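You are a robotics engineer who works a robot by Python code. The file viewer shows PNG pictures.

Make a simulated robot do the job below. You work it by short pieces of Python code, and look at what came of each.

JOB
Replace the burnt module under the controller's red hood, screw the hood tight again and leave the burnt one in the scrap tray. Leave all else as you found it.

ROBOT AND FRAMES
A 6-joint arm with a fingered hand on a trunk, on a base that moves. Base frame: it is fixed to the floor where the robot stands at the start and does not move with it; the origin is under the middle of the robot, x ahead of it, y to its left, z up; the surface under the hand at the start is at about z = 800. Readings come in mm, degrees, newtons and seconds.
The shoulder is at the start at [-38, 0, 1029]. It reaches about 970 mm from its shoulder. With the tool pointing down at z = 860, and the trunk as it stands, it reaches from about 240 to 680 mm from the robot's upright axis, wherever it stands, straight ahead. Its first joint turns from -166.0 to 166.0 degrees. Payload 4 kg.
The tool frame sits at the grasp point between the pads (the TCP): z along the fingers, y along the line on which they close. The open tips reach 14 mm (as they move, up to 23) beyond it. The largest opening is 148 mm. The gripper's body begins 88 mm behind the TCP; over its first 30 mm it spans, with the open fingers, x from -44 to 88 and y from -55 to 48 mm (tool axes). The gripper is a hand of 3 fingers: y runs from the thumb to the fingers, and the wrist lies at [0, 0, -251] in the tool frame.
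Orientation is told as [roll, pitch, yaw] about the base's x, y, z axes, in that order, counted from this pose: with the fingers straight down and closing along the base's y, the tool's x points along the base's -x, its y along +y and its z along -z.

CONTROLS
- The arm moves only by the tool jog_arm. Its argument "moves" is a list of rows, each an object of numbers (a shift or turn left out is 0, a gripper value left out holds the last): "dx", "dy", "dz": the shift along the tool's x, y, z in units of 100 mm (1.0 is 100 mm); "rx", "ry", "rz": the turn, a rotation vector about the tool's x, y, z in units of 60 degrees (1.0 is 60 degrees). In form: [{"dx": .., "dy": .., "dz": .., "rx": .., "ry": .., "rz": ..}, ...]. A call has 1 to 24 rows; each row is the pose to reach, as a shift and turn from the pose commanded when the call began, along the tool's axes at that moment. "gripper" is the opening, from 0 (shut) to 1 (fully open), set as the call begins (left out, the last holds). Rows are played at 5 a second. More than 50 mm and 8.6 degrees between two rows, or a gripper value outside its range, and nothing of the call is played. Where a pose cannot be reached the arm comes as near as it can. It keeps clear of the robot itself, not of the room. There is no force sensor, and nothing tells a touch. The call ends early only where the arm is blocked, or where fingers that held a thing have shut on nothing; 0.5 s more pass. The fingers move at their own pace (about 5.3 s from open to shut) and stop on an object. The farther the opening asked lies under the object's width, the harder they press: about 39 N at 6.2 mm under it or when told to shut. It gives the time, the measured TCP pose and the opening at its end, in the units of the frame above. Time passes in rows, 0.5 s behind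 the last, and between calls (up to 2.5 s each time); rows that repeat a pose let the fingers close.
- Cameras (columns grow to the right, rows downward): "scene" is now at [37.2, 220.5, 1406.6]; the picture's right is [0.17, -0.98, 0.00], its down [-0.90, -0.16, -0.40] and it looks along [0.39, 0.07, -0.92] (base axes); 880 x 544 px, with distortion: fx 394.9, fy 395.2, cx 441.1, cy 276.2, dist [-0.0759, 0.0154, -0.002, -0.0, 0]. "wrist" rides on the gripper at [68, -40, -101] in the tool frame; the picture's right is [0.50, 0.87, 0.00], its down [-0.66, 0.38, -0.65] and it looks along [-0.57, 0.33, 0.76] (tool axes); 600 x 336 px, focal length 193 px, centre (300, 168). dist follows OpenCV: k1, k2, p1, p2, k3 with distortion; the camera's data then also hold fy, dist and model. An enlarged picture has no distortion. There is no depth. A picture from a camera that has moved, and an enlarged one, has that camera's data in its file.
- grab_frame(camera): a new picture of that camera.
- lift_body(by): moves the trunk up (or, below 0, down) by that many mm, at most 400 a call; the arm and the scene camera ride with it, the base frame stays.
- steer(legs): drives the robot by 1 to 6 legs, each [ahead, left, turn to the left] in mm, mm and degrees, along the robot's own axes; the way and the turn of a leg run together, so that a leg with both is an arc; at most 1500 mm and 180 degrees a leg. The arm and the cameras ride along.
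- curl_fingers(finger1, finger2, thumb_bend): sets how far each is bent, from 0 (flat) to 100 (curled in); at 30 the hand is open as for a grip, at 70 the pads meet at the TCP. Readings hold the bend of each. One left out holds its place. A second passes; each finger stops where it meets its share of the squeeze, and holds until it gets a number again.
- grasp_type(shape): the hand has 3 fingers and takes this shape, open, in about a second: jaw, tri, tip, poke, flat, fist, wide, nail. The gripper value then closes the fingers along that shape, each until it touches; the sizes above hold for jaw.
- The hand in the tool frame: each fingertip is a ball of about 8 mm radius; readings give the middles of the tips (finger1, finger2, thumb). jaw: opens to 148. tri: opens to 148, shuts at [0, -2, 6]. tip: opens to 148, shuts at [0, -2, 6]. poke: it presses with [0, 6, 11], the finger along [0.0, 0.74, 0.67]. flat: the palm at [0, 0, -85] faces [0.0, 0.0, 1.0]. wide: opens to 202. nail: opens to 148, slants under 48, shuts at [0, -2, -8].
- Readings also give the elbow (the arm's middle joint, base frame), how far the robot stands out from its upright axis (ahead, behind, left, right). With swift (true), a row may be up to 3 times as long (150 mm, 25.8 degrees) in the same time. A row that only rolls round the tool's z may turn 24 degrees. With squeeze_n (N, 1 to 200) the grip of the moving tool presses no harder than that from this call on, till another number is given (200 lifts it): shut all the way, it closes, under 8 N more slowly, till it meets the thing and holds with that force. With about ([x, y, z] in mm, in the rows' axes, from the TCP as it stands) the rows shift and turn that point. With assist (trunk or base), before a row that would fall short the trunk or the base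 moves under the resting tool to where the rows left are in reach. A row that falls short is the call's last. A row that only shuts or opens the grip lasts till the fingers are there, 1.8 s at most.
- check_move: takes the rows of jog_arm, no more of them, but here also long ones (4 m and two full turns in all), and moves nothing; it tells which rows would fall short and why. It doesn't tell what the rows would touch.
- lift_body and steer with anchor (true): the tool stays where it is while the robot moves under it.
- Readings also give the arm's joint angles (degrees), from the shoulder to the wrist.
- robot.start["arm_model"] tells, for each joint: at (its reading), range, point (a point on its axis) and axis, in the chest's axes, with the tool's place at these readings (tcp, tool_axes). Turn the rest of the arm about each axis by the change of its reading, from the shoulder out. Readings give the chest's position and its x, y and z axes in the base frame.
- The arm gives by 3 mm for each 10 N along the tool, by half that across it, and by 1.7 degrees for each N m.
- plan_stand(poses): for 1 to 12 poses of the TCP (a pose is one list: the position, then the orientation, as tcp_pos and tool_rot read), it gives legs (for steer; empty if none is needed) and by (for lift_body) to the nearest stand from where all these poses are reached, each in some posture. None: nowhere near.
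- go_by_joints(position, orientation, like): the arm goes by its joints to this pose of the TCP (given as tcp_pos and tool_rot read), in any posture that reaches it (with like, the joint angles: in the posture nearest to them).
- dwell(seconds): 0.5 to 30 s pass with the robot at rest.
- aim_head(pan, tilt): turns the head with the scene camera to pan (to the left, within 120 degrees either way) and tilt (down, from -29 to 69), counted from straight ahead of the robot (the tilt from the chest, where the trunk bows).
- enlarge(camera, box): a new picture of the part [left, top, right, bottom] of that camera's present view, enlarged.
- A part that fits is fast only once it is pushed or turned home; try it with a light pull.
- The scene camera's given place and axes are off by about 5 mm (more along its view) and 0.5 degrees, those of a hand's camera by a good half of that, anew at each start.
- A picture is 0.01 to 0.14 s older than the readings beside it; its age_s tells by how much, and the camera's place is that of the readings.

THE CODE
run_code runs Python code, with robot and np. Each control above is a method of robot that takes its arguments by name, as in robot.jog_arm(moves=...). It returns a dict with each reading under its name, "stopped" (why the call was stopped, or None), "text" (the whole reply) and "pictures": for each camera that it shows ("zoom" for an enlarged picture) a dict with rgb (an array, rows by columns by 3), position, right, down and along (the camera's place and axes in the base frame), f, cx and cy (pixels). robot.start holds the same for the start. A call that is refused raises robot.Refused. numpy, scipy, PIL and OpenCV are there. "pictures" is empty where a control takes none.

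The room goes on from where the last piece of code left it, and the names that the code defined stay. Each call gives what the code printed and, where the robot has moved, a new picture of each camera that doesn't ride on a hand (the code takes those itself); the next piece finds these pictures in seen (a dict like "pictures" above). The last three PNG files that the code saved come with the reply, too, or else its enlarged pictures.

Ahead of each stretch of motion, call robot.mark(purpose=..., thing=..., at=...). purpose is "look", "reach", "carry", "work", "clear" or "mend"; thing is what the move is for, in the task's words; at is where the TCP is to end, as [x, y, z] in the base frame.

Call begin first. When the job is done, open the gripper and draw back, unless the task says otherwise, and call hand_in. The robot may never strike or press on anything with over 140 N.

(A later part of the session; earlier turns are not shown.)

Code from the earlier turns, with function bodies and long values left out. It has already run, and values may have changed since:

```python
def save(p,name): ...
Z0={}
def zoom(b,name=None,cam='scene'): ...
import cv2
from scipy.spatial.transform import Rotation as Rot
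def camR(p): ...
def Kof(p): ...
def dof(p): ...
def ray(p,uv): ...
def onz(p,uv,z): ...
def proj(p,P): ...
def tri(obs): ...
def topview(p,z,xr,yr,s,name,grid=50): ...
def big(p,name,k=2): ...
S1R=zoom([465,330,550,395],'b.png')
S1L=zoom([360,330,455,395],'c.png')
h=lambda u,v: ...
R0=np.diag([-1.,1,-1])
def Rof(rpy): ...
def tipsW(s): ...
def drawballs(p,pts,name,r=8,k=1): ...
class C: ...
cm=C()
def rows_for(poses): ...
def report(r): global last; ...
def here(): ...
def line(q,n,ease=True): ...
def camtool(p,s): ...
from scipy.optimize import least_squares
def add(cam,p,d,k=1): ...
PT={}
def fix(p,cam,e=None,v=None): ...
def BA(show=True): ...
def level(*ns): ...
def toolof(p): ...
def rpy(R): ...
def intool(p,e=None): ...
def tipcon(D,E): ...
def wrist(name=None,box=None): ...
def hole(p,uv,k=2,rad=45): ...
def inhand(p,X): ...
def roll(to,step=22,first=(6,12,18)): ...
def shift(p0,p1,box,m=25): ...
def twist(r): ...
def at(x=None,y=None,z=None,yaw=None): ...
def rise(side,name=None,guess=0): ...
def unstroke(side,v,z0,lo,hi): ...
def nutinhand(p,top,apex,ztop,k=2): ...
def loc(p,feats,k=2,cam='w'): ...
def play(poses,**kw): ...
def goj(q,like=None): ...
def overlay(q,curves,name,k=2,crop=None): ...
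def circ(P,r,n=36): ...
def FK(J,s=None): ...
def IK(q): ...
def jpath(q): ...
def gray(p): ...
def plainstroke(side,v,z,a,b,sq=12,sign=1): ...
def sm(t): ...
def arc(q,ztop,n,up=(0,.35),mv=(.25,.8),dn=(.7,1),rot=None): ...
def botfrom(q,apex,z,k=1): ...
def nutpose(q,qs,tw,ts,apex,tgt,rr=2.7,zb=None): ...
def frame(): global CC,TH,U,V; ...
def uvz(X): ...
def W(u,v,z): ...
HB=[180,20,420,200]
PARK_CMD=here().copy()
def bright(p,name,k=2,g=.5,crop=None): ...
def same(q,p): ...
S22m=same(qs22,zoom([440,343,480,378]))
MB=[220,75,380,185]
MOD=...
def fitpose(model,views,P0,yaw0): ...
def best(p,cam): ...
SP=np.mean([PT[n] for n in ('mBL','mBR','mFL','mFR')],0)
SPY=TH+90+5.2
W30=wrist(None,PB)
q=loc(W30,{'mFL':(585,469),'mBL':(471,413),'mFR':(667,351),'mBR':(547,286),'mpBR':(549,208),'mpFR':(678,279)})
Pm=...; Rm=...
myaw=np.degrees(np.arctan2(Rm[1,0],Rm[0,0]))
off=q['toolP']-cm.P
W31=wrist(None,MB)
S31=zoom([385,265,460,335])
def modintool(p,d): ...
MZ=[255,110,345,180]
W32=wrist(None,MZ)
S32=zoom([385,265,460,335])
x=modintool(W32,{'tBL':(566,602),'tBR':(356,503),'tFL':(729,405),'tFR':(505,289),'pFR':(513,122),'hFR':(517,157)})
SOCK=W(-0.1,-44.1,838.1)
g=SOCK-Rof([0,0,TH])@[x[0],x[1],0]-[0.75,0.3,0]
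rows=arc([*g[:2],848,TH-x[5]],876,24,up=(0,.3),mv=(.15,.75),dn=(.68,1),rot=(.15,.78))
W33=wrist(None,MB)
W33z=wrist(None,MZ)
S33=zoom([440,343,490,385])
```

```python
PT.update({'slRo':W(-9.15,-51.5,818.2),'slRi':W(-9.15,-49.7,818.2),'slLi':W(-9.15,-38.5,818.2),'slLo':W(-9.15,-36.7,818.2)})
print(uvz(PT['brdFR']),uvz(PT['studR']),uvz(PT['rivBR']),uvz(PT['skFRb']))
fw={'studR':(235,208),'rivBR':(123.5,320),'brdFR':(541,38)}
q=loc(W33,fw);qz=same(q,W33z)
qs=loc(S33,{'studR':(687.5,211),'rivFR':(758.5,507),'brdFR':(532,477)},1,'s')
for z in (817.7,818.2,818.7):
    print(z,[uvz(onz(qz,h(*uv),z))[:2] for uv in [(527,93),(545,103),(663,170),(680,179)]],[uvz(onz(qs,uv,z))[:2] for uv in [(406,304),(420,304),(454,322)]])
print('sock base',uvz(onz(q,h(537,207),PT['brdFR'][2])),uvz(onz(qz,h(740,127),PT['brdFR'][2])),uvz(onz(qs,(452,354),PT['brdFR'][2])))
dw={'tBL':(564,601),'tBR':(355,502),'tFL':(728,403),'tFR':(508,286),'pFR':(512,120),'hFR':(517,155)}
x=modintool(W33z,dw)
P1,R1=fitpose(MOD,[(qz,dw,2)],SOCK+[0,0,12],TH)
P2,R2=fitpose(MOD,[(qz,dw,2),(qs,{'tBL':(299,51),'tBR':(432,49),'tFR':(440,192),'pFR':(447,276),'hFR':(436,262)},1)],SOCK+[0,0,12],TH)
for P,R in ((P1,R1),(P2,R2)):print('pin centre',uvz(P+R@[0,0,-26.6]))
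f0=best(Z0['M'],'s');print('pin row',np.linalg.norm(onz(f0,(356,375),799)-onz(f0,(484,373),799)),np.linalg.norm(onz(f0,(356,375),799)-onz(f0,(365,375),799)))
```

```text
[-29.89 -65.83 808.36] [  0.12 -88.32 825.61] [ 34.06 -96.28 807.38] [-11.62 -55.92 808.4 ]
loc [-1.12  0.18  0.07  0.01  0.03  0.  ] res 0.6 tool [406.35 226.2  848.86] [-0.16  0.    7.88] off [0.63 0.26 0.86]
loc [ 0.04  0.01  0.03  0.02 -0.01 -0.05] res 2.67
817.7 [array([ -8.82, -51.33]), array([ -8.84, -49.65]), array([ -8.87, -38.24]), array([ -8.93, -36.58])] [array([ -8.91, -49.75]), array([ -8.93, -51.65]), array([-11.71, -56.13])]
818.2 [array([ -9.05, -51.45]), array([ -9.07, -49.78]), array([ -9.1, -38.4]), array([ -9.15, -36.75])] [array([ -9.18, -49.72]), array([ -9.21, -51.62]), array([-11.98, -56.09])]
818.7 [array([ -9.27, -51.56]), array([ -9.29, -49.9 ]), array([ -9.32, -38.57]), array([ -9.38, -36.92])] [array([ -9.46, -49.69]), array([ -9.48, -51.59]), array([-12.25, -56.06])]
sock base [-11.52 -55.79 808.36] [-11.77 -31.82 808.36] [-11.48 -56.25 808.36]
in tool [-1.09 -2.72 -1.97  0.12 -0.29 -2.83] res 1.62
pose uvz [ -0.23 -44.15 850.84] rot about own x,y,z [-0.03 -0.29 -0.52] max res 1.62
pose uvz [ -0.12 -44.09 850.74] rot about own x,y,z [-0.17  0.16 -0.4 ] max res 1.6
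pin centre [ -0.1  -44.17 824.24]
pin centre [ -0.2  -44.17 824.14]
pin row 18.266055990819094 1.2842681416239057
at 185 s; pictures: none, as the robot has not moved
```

```python
a=here()+[.15,.08,0,.4]
r=play([a+[0,0,-d,0] for d in (1.8,3.5,4.8,5.8,6.8,8)])
def track(p0,p1,d,k=2,w=14,m=30):
    o={}
    for n,uv in d.items():
        u,v=np.round((np.array(uv)+.5)/k-.5).astype(int)
        a=np.array(p0['rgb']).astype(np.float32)[max(0,v-w):v+w,u-w:u+w];t0,l0=max(0,v-w-m),max(0,u-w-m)
        s=cv2.matchTemplate(np.array(p1['rgb']).astype(np.float32)[t0:v+w+m,l0:u+w+m],a,cv2.TM_CCOEFF_NORMED);j,i=np.unravel_index(s.argmax(),s.shape)
        if s.max()<.8 or not(0<j<s.shape[0]-1 and 0<i<s.shape[1]-1): print('lost',n,s.max());continue
        f=lambda a,b,c:0.5*(a-c)/(a-2*b+c)
        o[n]=tuple(np.array(uv)+k*np.array([i+f(*s[j,i-1:i+2])+l0-(u-w),j+f(*s[j-1:j+2,i])+t0-max(0,v-w)]))
    return o
FW33=dict(fw);DW33=dict(dw)
def modcheck():
    p=wrist(None,MB);pz=zoom(MZ,None,'wrist');bright(pz,'b.png',g=.6);s=zoom([440,343,490,385]);bright(s,'c.png',1,.6)
    q=loc(p,track(W33,p,FW33));d=track(W33z,pz,DW33);modintool(pz,d)
    P,R=fitpose(MOD,[(same(q,pz),d,2)],SOCK,TH);print('pin centre',uvz(P+R@[0,0,-26.6]));return P,R,q
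P,R,q=modcheck()
```

```text
t 186.3 stop None cmd [405.87 226.03 840.  ] 8.2 | tcp [406.2, 226.1, 842.0] [-0.2, 0.0, 8.1] w 21.8 tips [[15.0, 9.0, 6.1], [-15.8, 9.5, 5.6], [0.0, -17.3, 5.8]] bend [65.0, 65.0, 64.0] J [-28.1, 23.7, 0.0, 104.2, -7.6, 42.8, -64.7]
tool(cam) [406.78 226.75 841.5 ] [-0.11 -0.06  7.99] off [0.91 0.72 1.5 ]
loc [-0.15 -0.5   0.48 -0.01 -0.01 -0.04] res 0.65 tool [406.68 226.19 841.98] [-0.11 -0.06  7.94] off [0.81 0.16 1.98]
lost tBR 0.47374958
in tool [-1.07 -2.5  -1.97  0.04 -0.56 -2.32] res 1.5
pose uvz [  0.06 -43.98 843.95] rot about own x,y,z [-0.06 -0.62  0.05] max res 1.5
pin centre [  0.35 -44.   817.36]
at 186 s; pictures: scene, b.png, c.png
```

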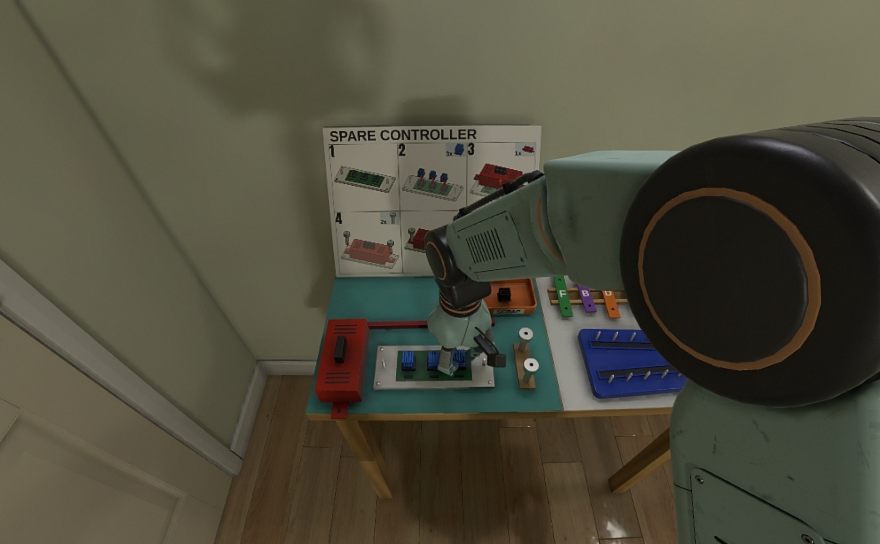

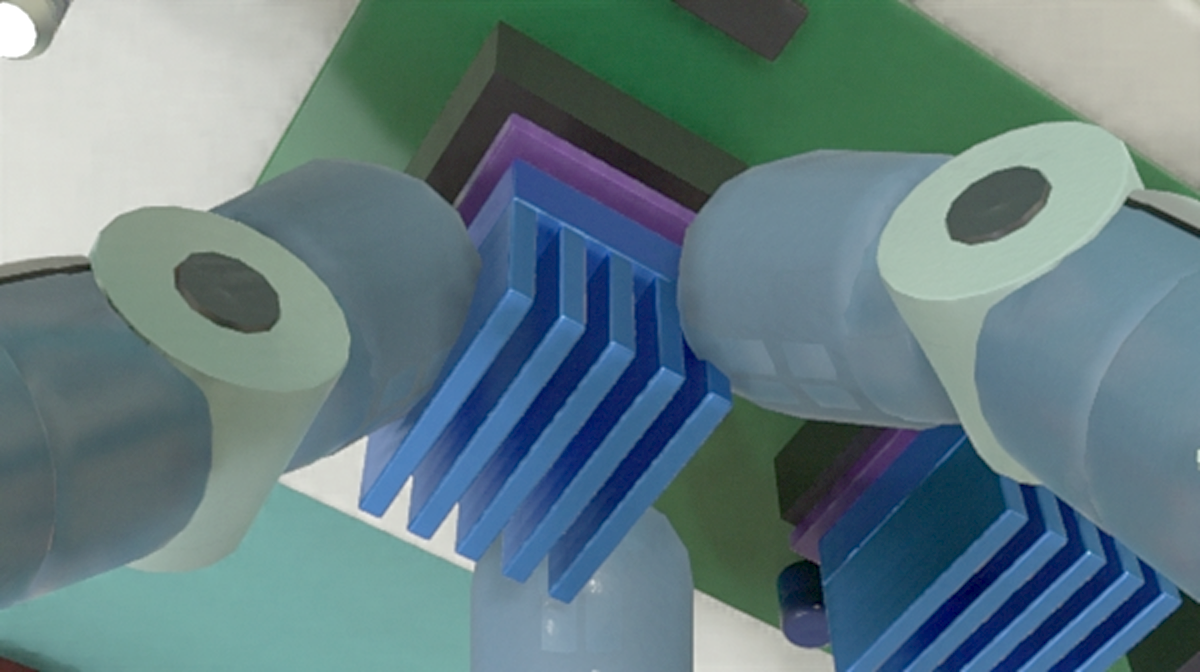

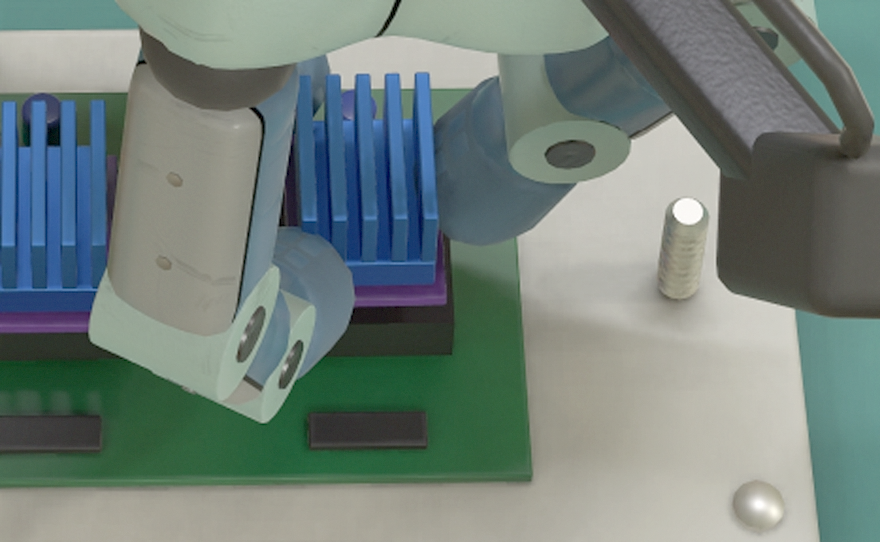

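```python
f0=best(Z0['M'],'s');SPc=np.mean([PT[n] for n in ('mBL','mBR','mFL','mFR')],0);Rs=Rot.from_euler('z',10.9,degrees=True).as_matrix()
print(SPc)
for z in (798,799,800,801):print(z,[(Rs.T@(onz(f0,uv,z)-SPc)).round(2) for uv in [(356.5,375),(483.5,373)]])
fr=best(S1R,'s')
for z in (798,799,800):print(z,'wood foot',onz(fr,(537,493),z)[:2],onz(fr,(668,492),z)[:2],PT['woodFL'],PT['woodFR'])
bright(Z0['M'],'a.png',5,.5,(310,300,530,400));bright(S32,'b.png',6,.5,(350,320,490,400))
```

```text
[528.21 308.55 825.45]
798 [array([ -6.41,   9.02, -27.45]), array([ -6.47,  -9.13, -27.45])]
799 [array([ -7.21,   9.03, -26.45]), array([ -7.27,  -9.1 , -26.45])]
800 [array([ -8.01,   9.03, -25.45]), array([ -8.08,  -9.07, -25.45])]
801 [array([ -8.82,   9.03, -24.45]), array([ -8.88,  -9.04, -24.45])]
798 wood foot [373.88 116.89] [376.43  89.57] [373.43 117.52 804.17] [375.97  90.04 804.19]
799 wood foot [373.39 117.06] [375.93  89.78] [373.43 117.52 804.17] [375.97  90.04 804.19]
800 wood foot [372.9  117.22] [375.43  89.99] [373.43 117.52 804.17] [375.97  90.04 804.19]
at 186 s; pictures: a.png, b.png
```

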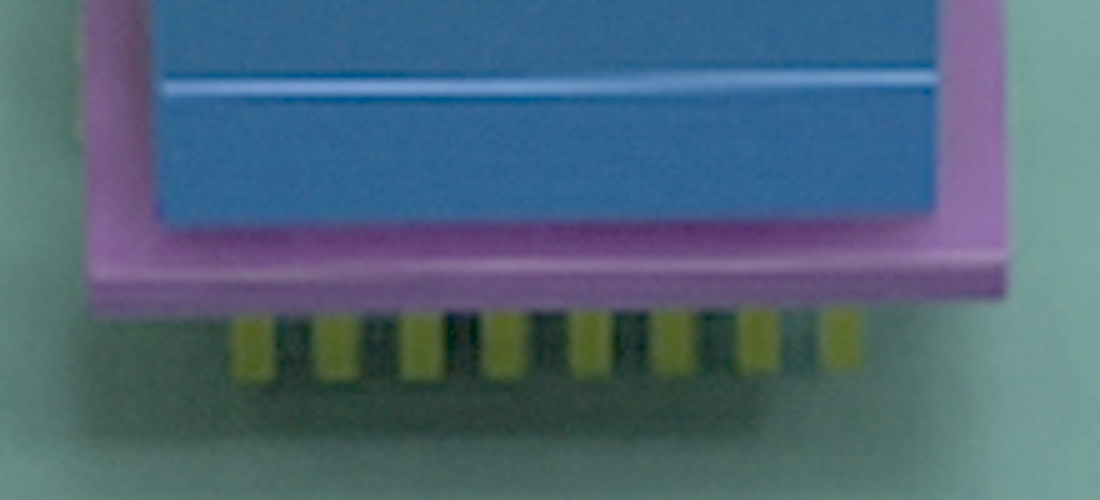

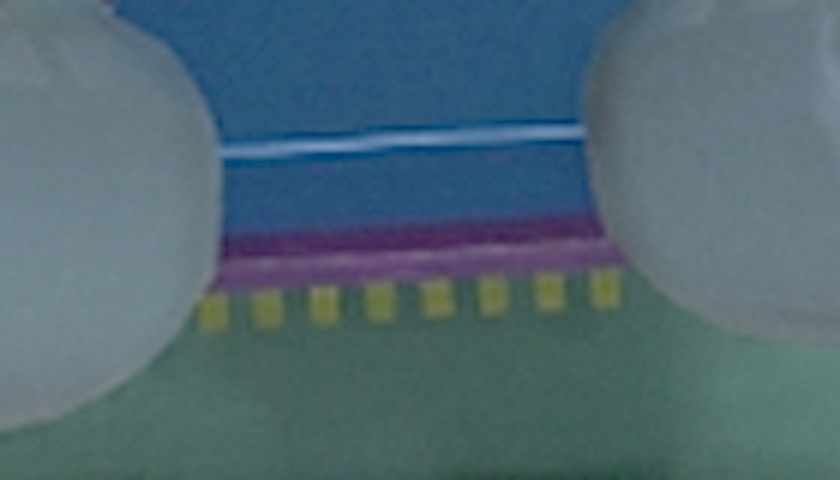

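```python
robot.mark(purpose='work',thing='press the spare module home',at=[405.9,226,836])
a=here()+[-.1,0,0,0]
r=play([a+[0,0,-d,0] for d in (1,2,3)])
P,R,q=modcheck()
```

```text
t 187.1 stop None cmd [405.77 226.03 837.  ] 8.2 | tcp [406.4, 225.9, 840.5] [-0.3, -0.1, 8.1] w 22.1 tips [[15.0, 9.0, 6.1], [-15.8, 9.5, 5.6], [0.0, -17.3, 5.8]] bend [65.0, 65.0, 64.0] J [-28.1, 23.9, 0.0, 104.2, -7.7, 42.7, -64.6]
tool(cam) [407.46 225.06 839.71] [-0.2  -0.04  7.87] off [ 1.69 -0.96  2.71]
loc [-0.53  1.23  0.66  0.05  0.    0.01] res 0.87 tool [406.92 226.39 840.41] [-0.15 -0.04  7.88] off [1.15 0.36 3.41]
lost tBR 0.5063461
in tool [-1.17 -2.22 -2.11 -0.91 -0.78 -2.37] res 1.62
pose uvz [  0.41 -43.52 842.52] rot about own x,y,z [-1.05 -0.85 -0.06] max res 1.62
pin centre [  0.81 -44.   815.93]
at 187 s; pictures: scene, b.png, c.png
```

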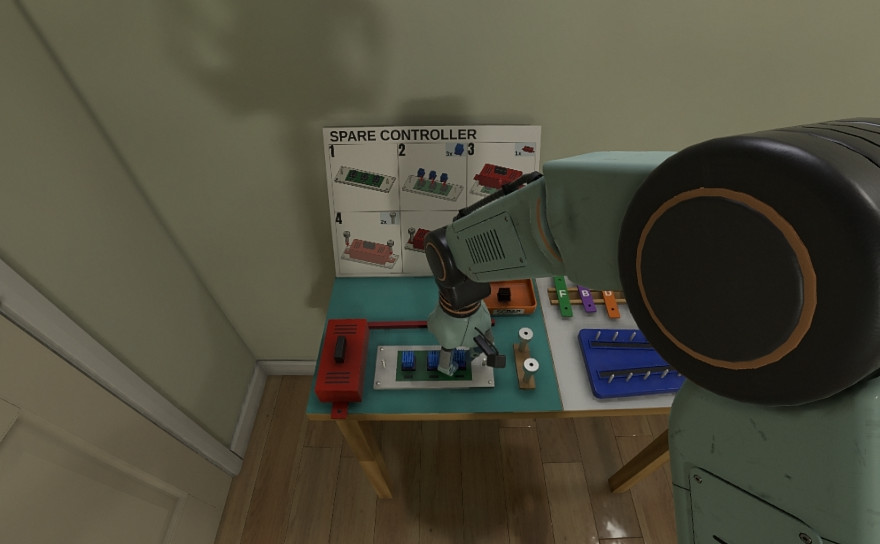

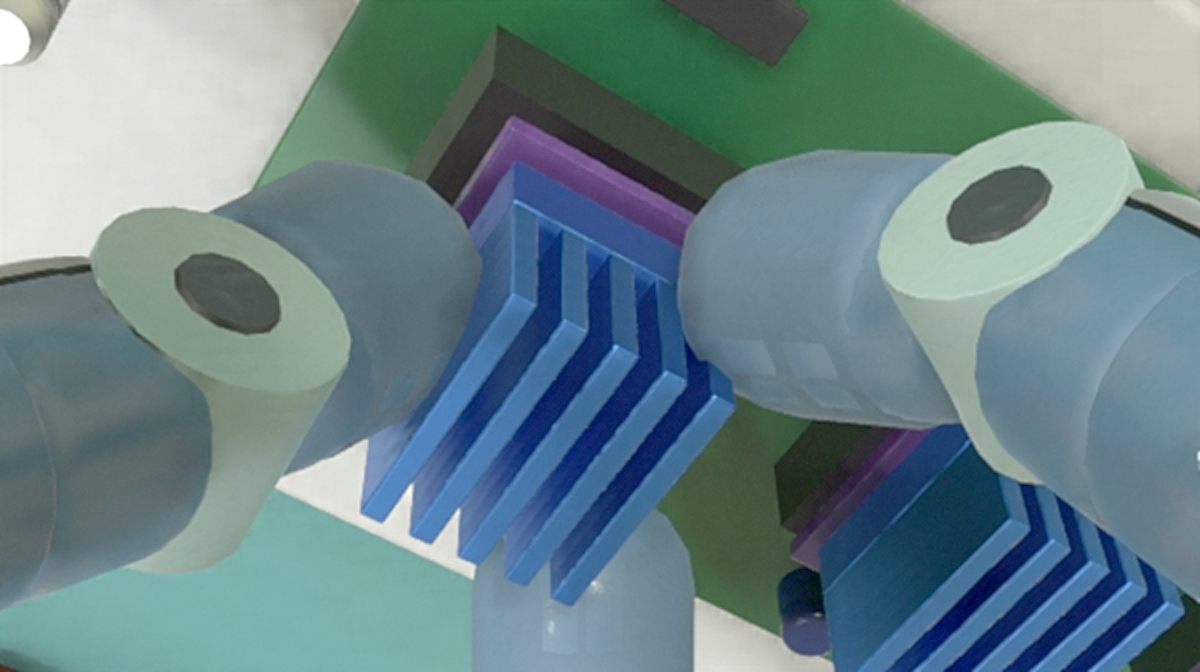

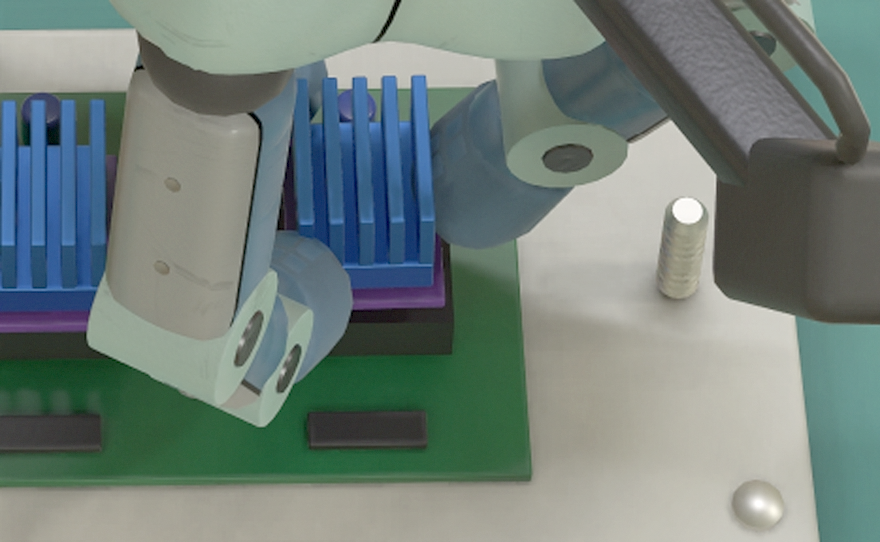

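```python
a=here()+[-.3,-.5,0,0]
r=play([a+[0,0,-d,0] for d in (1,2,3,4)],squeeze_n=14)
P,R,q=modcheck()
```

```text
t 188.2 stop None cmd [405.47 225.53 833.  ] 8.2 | tcp [405.3, 226.0, 837.2] [-0.3, -0.1, 8.0] w 22.5 tips [[15.4, 8.8, 5.1], [-15.8, 9.5, 5.6], [0.0, -17.3, 5.8]] bend [66.0, 65.0, 64.0] J [-28.1, 24.2, 0.0, 104.4, -7.8, 42.1, -64.5]
tool(cam) [405.69 226.78 836.78] [-0.08 -0.12  7.96] off [0.22 1.26 3.78]
loc [ 0.64 -0.57  0.23 -0.01 -0.02 -0.05] res 0.74 tool [406.41 226.14 837.02] [-0.09 -0.13  7.91] off [0.94 0.62 4.02]
lost tBR 0.66075313
in tool [-1.63 -1.99 -2.02 -0.64 -0.11 -2.39] res 1.88
pose uvz [  0.33 -43.46 839.05] rot about own x,y,z [-0.72 -0.26 -0.05] max res 1.88
pin centre [  0.45 -43.79 812.45]
at 188 s; pictures: scene, b.png, c.png
```

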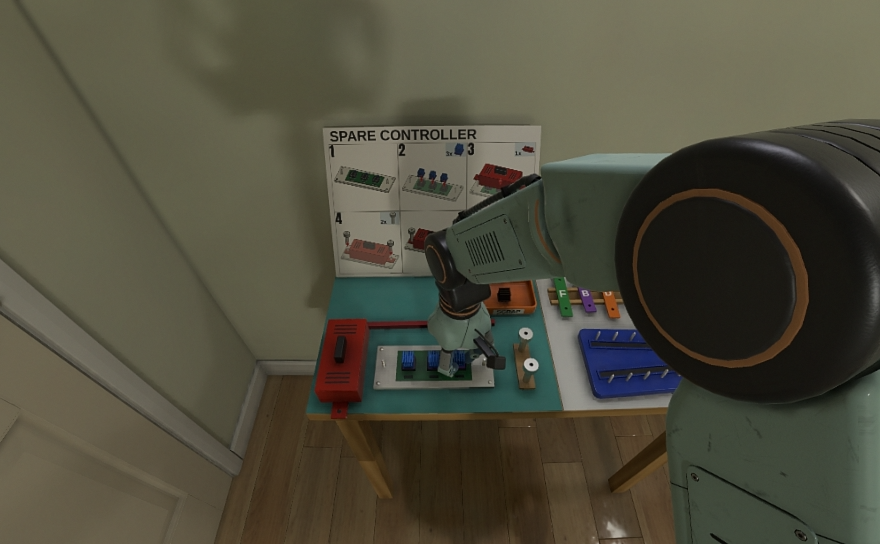

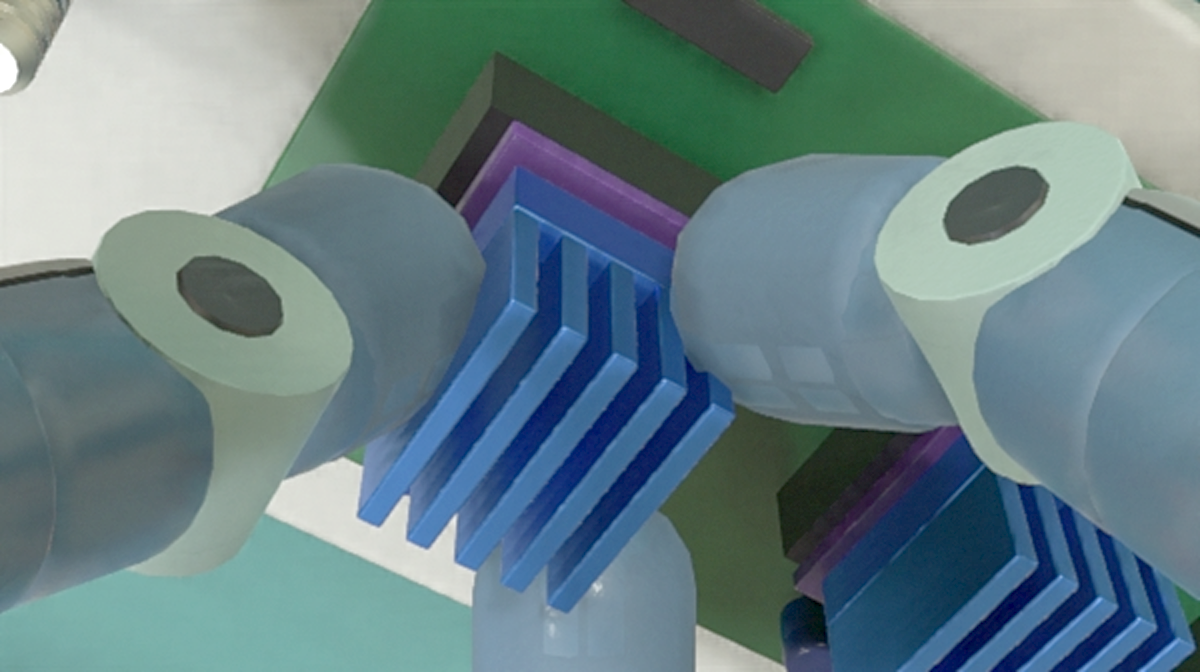

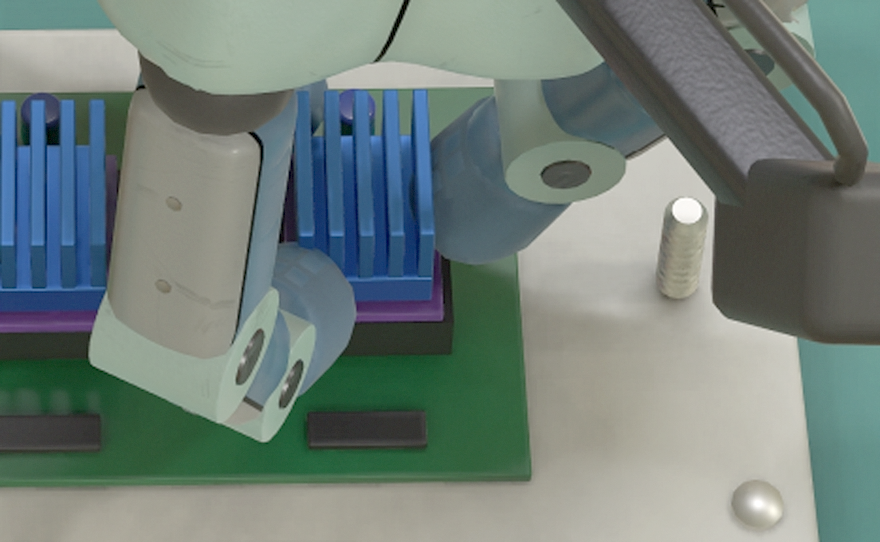

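```python
a=here()+[-.3,-.5,0,0]
r=play([a+[0,0,-d,0] for d in (1,2,3,4)])
P,R,q=modcheck()
```

```text
t 189.1 stop None cmd [405.17 225.03 829.  ] 8.2 | tcp [406.4, 226.2, 835.9] [-0.1, -0.2, 7.9] w 22.8 tips [[13.8, 8.1, 4.8], [-15.8, 9.5, 5.6], [0.0, -17.3, 5.8]] bend [66.0, 65.0, 64.0] J [-28.0, 24.4, 0.0, 104.6, -7.8, 41.6, -64.5]
tool(cam) [407.38 225.91 834.17] [-0.13 -0.21  7.95] off [2.22 0.88 5.17]
loc [-0.92  0.17  0.23  0.02  0.01 -0.04] res 0.83 tool [406.47 226.06 834.4 ] [-0.11 -0.2   7.91] off [1.3  1.04 5.4 ]
lost tBR 0.6773133
in tool [-1.43 -2.42 -3.18  0.17 -0.41 -2.87] res 1.85
pose uvz [  0.19 -43.98 837.59] rot about own x,y,z [ 0.08 -0.61 -0.53] max res 1.85
pin centre [  0.48 -43.95 810.99]
at 189 s; pictures: scene, b.png, c.png
```

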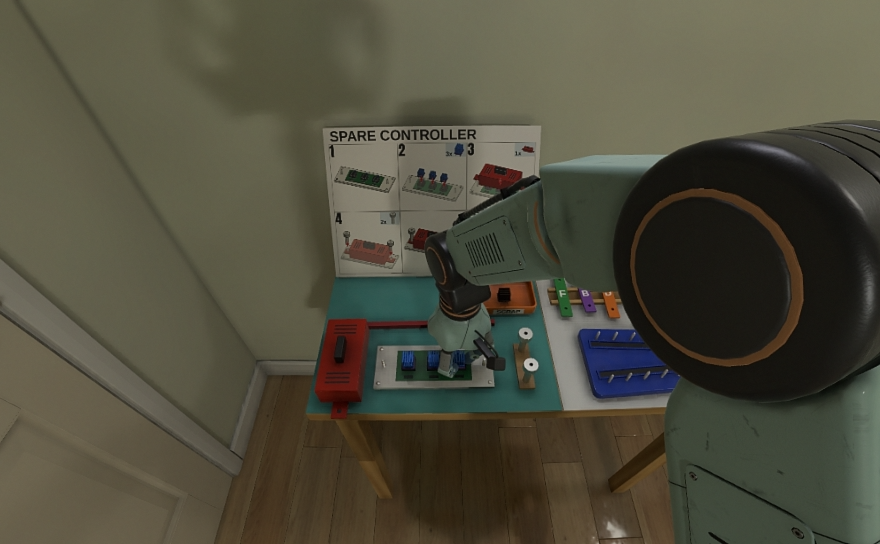

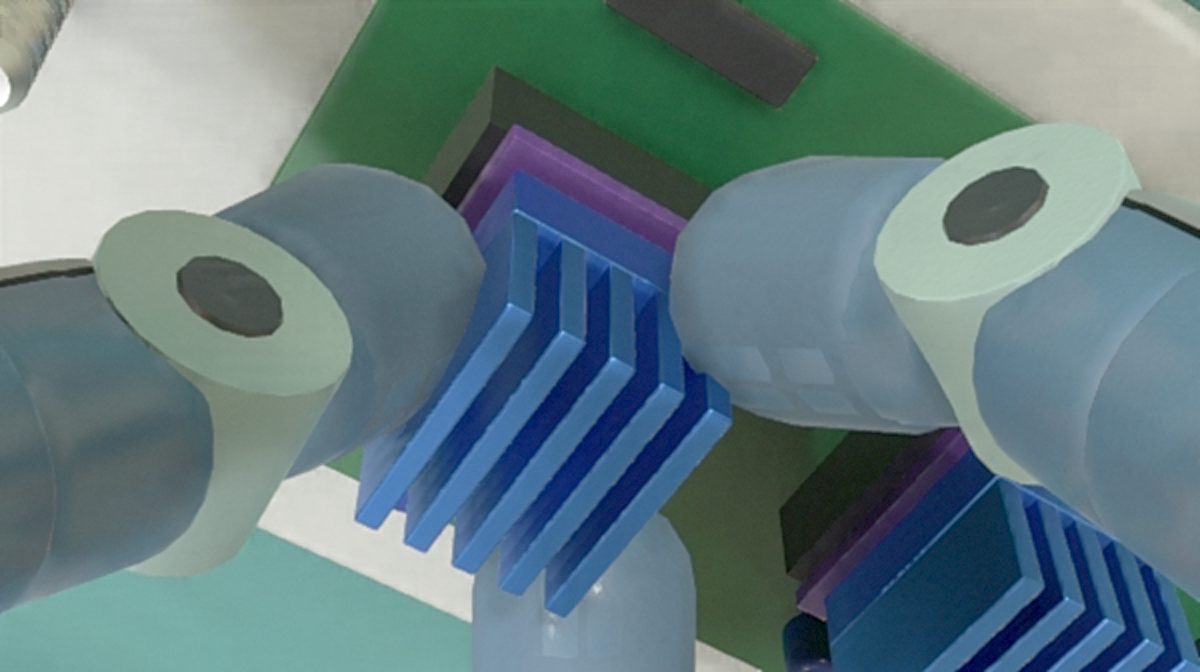

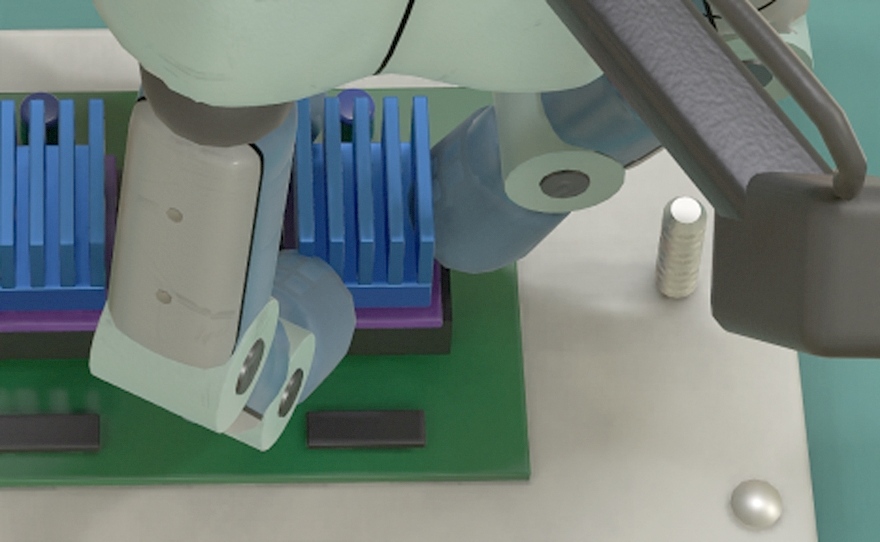

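```python
a=here()+[.4,.6,0,0]
r=play([a+[0,0,d,0] for d in (2.5,4.5,5.6,6.4)])
P,R,q=modcheck()
```

```text
t 190.1 stop None cmd [405.57 225.63 835.4 ] 8.2 | tcp [406.5, 225.7, 835.4] [-0.2, 0.1, 8.1] w 22.2 tips [[15.1, 7.6, 5.0], [-15.8, 9.5, 5.6], [0.0, -17.3, 5.8]] bend [66.0, 65.0, 64.0] J [-28.0, 24.3, 0.0, 104.5, -7.7, 42.1, -64.6]
tool(cam) [407.34 226.01 836.21] [-0.22 -0.05  8.05] off [1.77 0.39 0.81]
loc [-0.98  0.03 -0.56  0.02  0.04 -0.04] res 0.88 tool [406.32 226.02 835.62] [-0.2  -0.01  8.  ] off [0.75 0.4  0.22]
lost tBR 0.66005045
in tool [-1.72 -2.21 -1.64  0.32 -0.   -2.61] res 1.48
pose uvz [  0.33 -43.78 837.27] rot about own x,y,z [ 0.12 -0.01 -0.18] max res 1.48
pin centre [  0.34 -43.73 810.67]
at 190 s; pictures: scene, b.png, c.png
```

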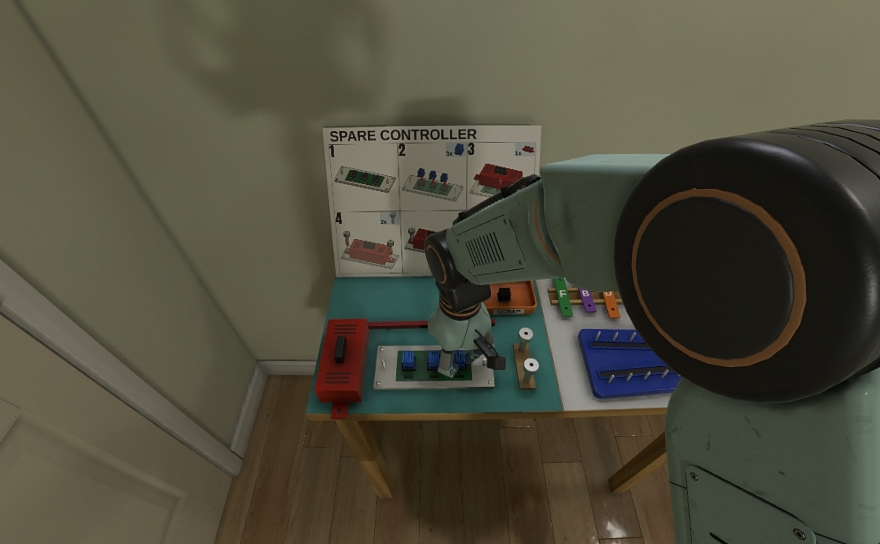

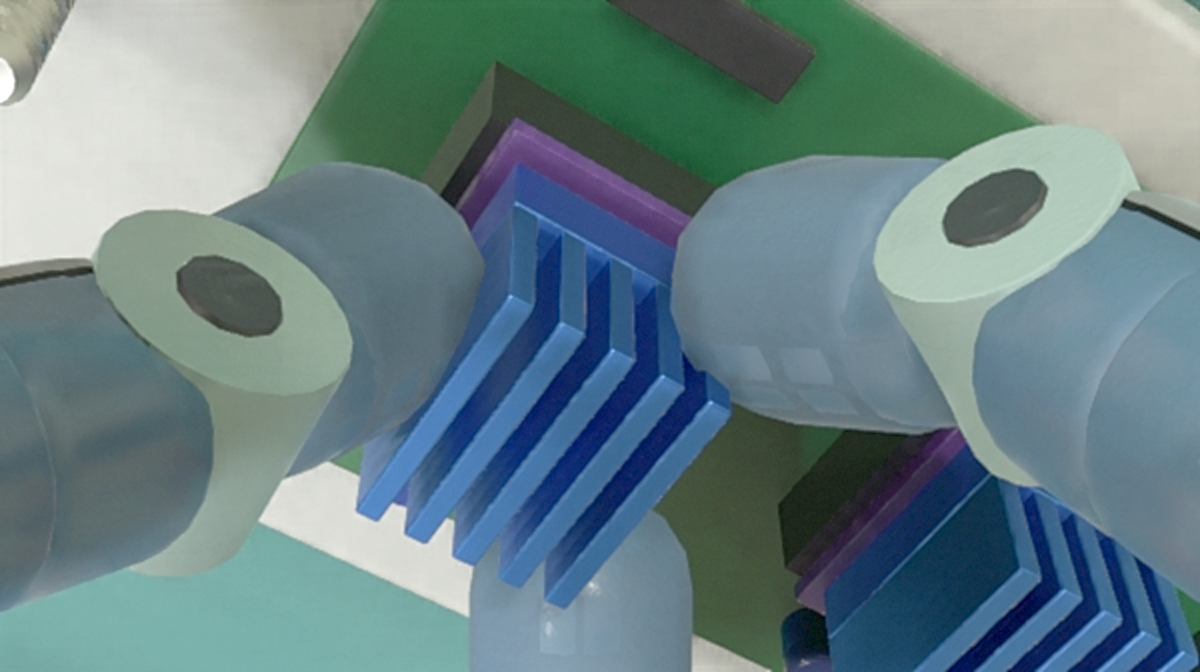

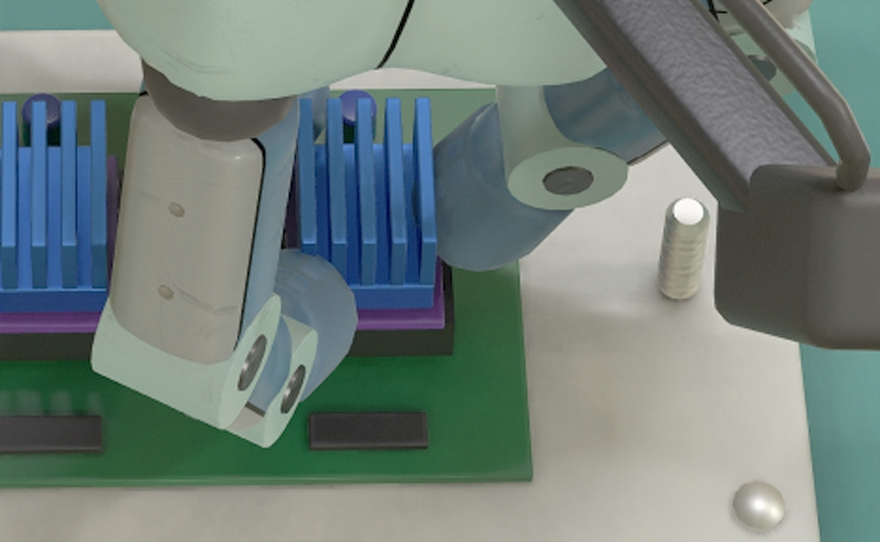

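```python
Sh=zoom([300,312,420,422],'a.png')
robot.mark(purpose='clear',thing='new module',at=[405.6,225.6,875])
r=play([at(z=835)]*2+[at(z=838),at(z=848),at(z=862),at(z=878)],gripper=0.27)
S35=zoom([440,343,480,378]);im=np.hstack([np.array(x['rgb'])[80:460,280:620] for x in (S22m,S35)]);bright({'rgb':im},'b.png',2)
```

```text
t 192.4 stop None cmd [405.57 225.63 878.  ] 8.2 | tcp [404.8, 224.9, 878.3] [-0.2, 0.1, 8.1] w 41.4 tips [[24.7, 13.7, 6.0], [-24.5, 13.7, 5.0], [0.2, -28.7, 6.8]] bend [59.0, 60.0, 59.0] J [-28.6, 20.2, 0.0, 103.0, -7.1, 47.6, -65.0]
at 192 s; pictures: scene, a.png, b.png
```

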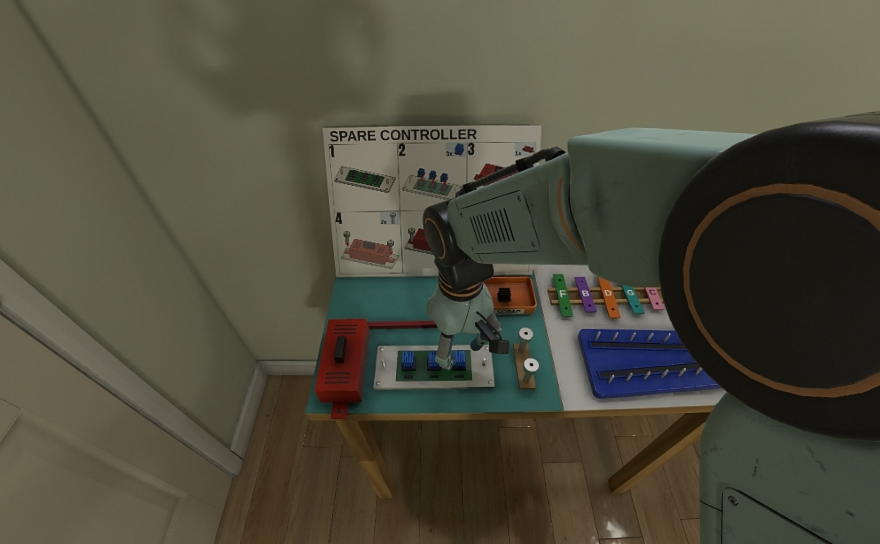

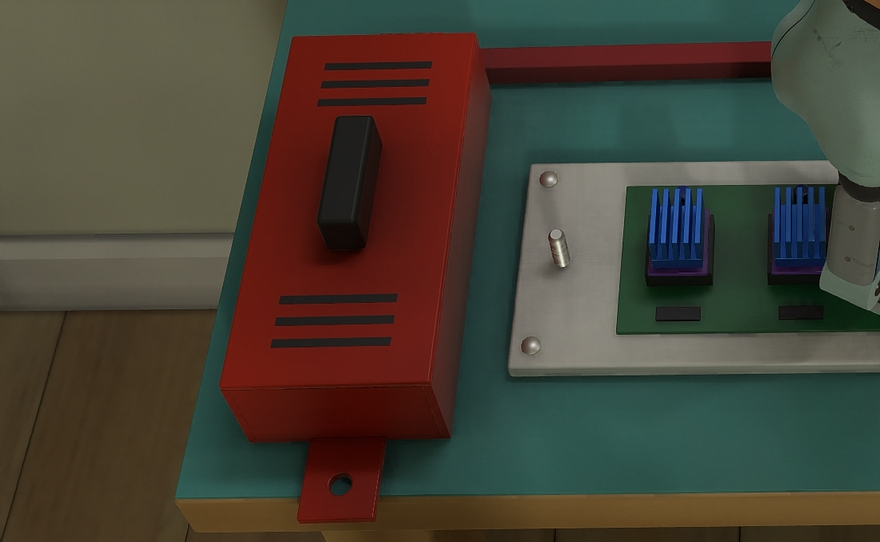

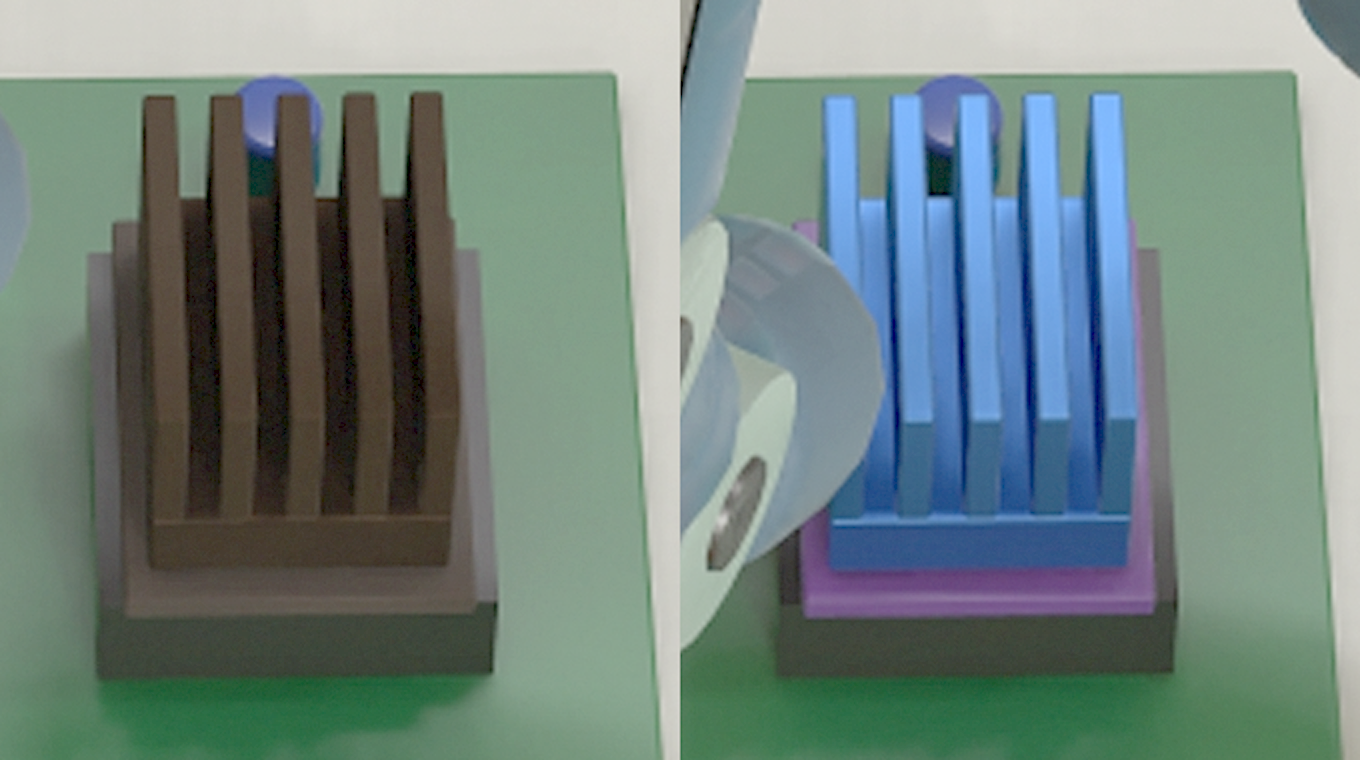

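```python
ZH=PT['hoodFL'][2]
fl=best(S1L,'s');fr=best(S1R,'s')
print([uvz(onz(fl,uv,ZH+.1))[:2] for uv in [(381,105),(394,105),(369,276),(383,276),(457,103),(471,103),(448,275),(463,275)]])
print([uvz(onz(fr,uv,ZH+.1))[:2] for uv in [(14,99),(28,99),(21,268),(36,268),(91,98),(105,98),(101,268),(116,268)]])
print(uvz(PT['hoodBR']),uvz(PT['hoodFL']),uvz(PT['tabBR']),uvz(PT['tabFR']),uvz(PT['tabBL']))
HOOD={'FL':(-35,70.8,0),'FR':(-35,-70.8,0),'BL':(35,70.8,0),'BR':(35,-70.8,0),'hL':(0,88.2,-39.6),'hR':(0,-88.2,-39.6),
'bFL':(-35,70.8,-42.9),'bFR':(-35,-70.8,-42.9),'bBR':(35,-70.8,-42.9),'tFR':(-13,-100.1,-39.6),'tBR':(13,-100.1,-39.6),'tFL':(-13,100.1,-39.6),'tBL':(13,100.1,-39.6)}
PT['studL']=W(0,88.15,PT['studR'][2])
qs=loc(Sh,{'rivFL':(531,345.5),'rivBL':(548.5,179.5),'studL':(556,234)},1,'s')
Ph,Rh=fitpose(HOOD,[(qs,{'FL':(292,37),'BL':(476,33),'FR':(220,387),'BR':(431,383),'hR':(340.5,484.5),'bFR':(250,442),'bBR':(451,438)},1)],W(8,160,842),TH-90)
hy=np.degrees(np.arctan2(Rh[1,0],Rh[0,0]));print(hy,Ph,PARK_CMD)
c=np.mean([onz(qs,uv,799+42.9) for uv in [(292,37),(476,33),(220,387),(431,383)]],0);print(c)
```

```text
[array([20.68, 57.59]), array([20.64, 54.86]), array([-19.46,  57.59]), array([-19.5 ,  54.76]), array([20.95, 41.65]), array([20.91, 38.71]), array([-19.45,  41.67]), array([-19.48,  38.64])]
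[array([ 20.72, -38.65]), array([ 20.68, -41.6 ]), array([-19.23, -38.7 ]), array([-19.27, -41.74]), array([ 20.75, -54.9 ]), array([ 20.71, -57.85]), array([-19.44, -54.9 ]), array([-19.48, -57.94])]
[ 34.63 -71.22 849.71] [-34.78  70.78 849.68] [  12.83 -100.25  810.15] [ -12.85 -100.01  810.16] [ 12.83  99.63 809.84]
loc [-0.13  0.02  0.04  0.   -0.    0.01] res 1.05
pose uvz [  6.3  157.76 841.86] rot about own x,y,z [0.15 0.27 0.67] max res 0.49
-83.75285498525072 [394.7  425.25 841.86] [395.74 432.8  860.5    5.58]
[394.75 425.24 841.9 ]
at 192 s; pictures: none, as the robot has not moved
```

```python
psi=hy+90
g=Ph+Rof([0,0,psi])@[0,5,0]-[.8,.3,0];g[2]=860.3
robot.mark(purpose='reach',thing='handle of the red hood',at=list(map(float,g)))
rows=arc([*g,psi],897,16,up=(0,.3),mv=(0,.7),dn=(.6,1));print(np.array(rows)[8:13])
r=play(rows,gripper=0.3)
r=play([here()],gripper=0,squeeze_n=14)
W36=wrist('b.png',HB);S36=zoom([300,290,450,420],'c.png')
```

```text
[[394.59 409.37 897.     6.57]
 [393.75 423.39 896.59   6.41]
 [393.37 429.73 892.5    6.27]
 [393.36 429.92 885.39   6.25]
 [393.36 429.92 876.93   6.25]]
t 196.0 stop None cmd [393.36 429.92 860.3 ] 6.2 | tcp [393.2, 430.2, 861.3] [-0.2, 0.1, 6.5] w 46.6 tips [[26.2, 14.8, 6.1], [-25.7, 14.9, 4.8], [0.4, -30.8, 5.5]] bend [58.0, 58.0, 57.0] J [-46.5, 38.6, 0.0, 75.7, -9.2, 58.8, -45.7]
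t 198.5 stop None cmd [393.36 429.92 860.3 ] 6.2 | tcp [393.3, 430.2, 861.3] [-0.2, 0.1, 6.5] w 17.0 tips [[5.3, 5.8, 4.1], [-7.1, 5.8, 3.3], [0.1, -19.0, 5.3]] bend [71.0, 70.0, 64.0] J [-46.5, 38.6, 0.0, 75.7, -9.2, 58.8, -45.7]
tool(cam) [395.29 430.21 860.98] [-0.11  0.04  6.44] off [1.94 0.3  0.68]
at 198 s; pictures: scene, b.png, c.png
```

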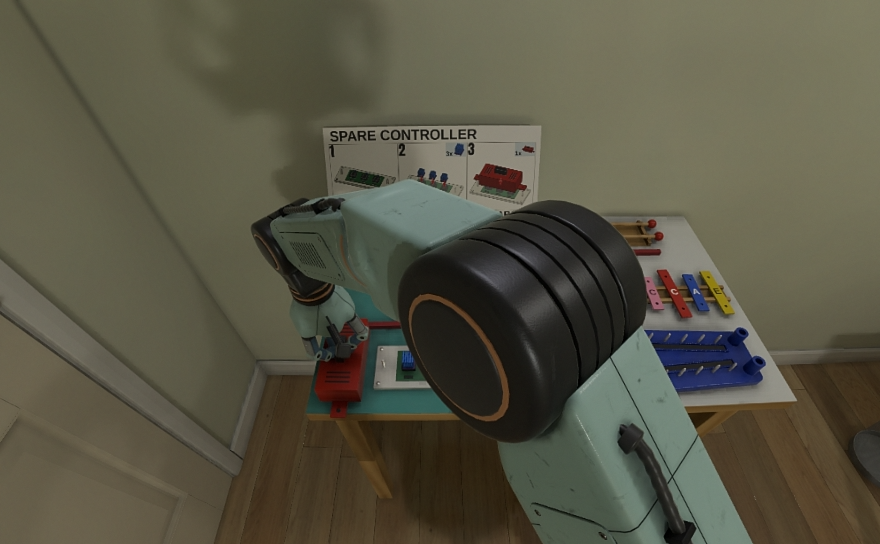

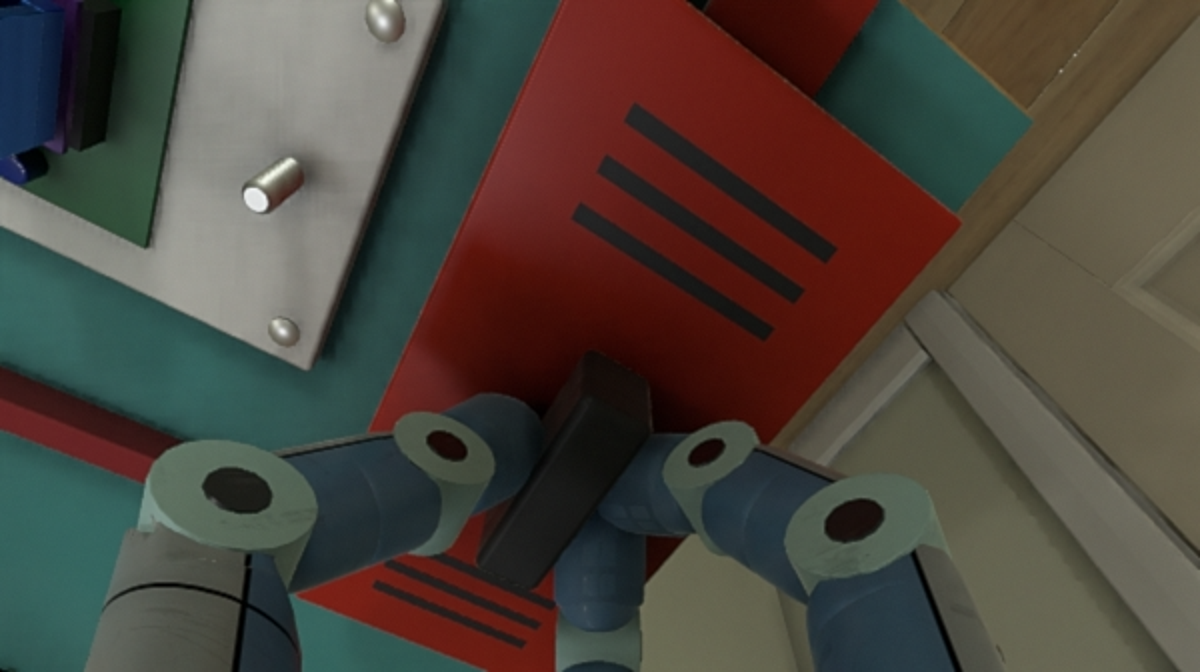

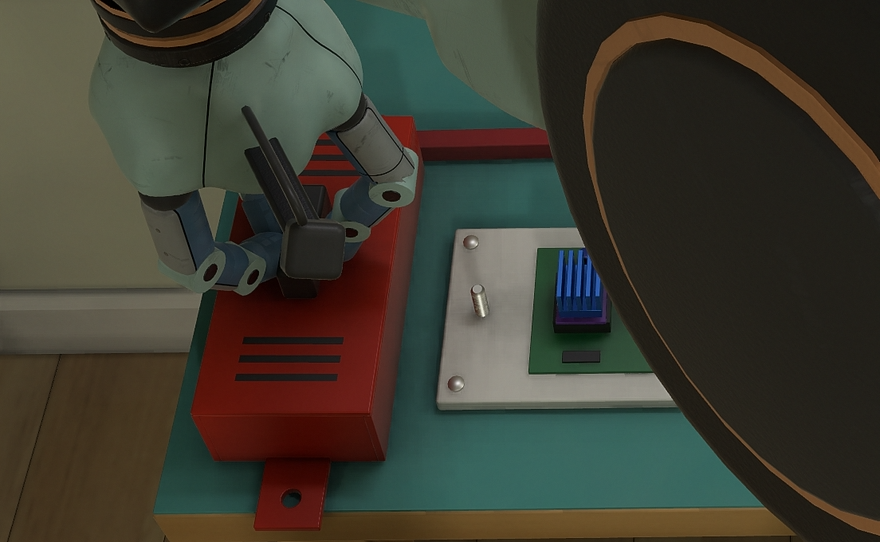

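```python
g=W(-6.3,0,906)-[.9,.3,0]
robot.mark(purpose='carry',thing='red hood back onto the controller',at=[float(g[0]),float(g[1]),868])
rows=arc([*g,TH+91.5],920,24,up=(0,.38),mv=(.3,.92),dn=(.82,1),rot=(.3,.92))
r=play(rows)
W37=wrist('b.png',[150,0,450,210]);S37=zoom([365,300,505,395],'c.png')
```

```text
t 203.7 stop None cmd [396.58 266.71 906.  ] 97.1 | tcp [396.0, 266.4, 906.3] [-0.2, 0.0, 97.0] w 17.5 tips [[4.3, 3.1, 4.2], [-8.0, 4.8, 3.0], [0.9, -19.5, 6.5]] bend [71.0, 71.0, 63.0] J [-33.5, 19.6, 0.0, 99.2, -7.5, 52.2, -149.3]
tool(cam) [398.12 266.69 906.66] [-0.17 -0.07 96.92] off [ 1.54 -0.02  0.66]
at 204 s; pictures: scene, b.png, c.png
```

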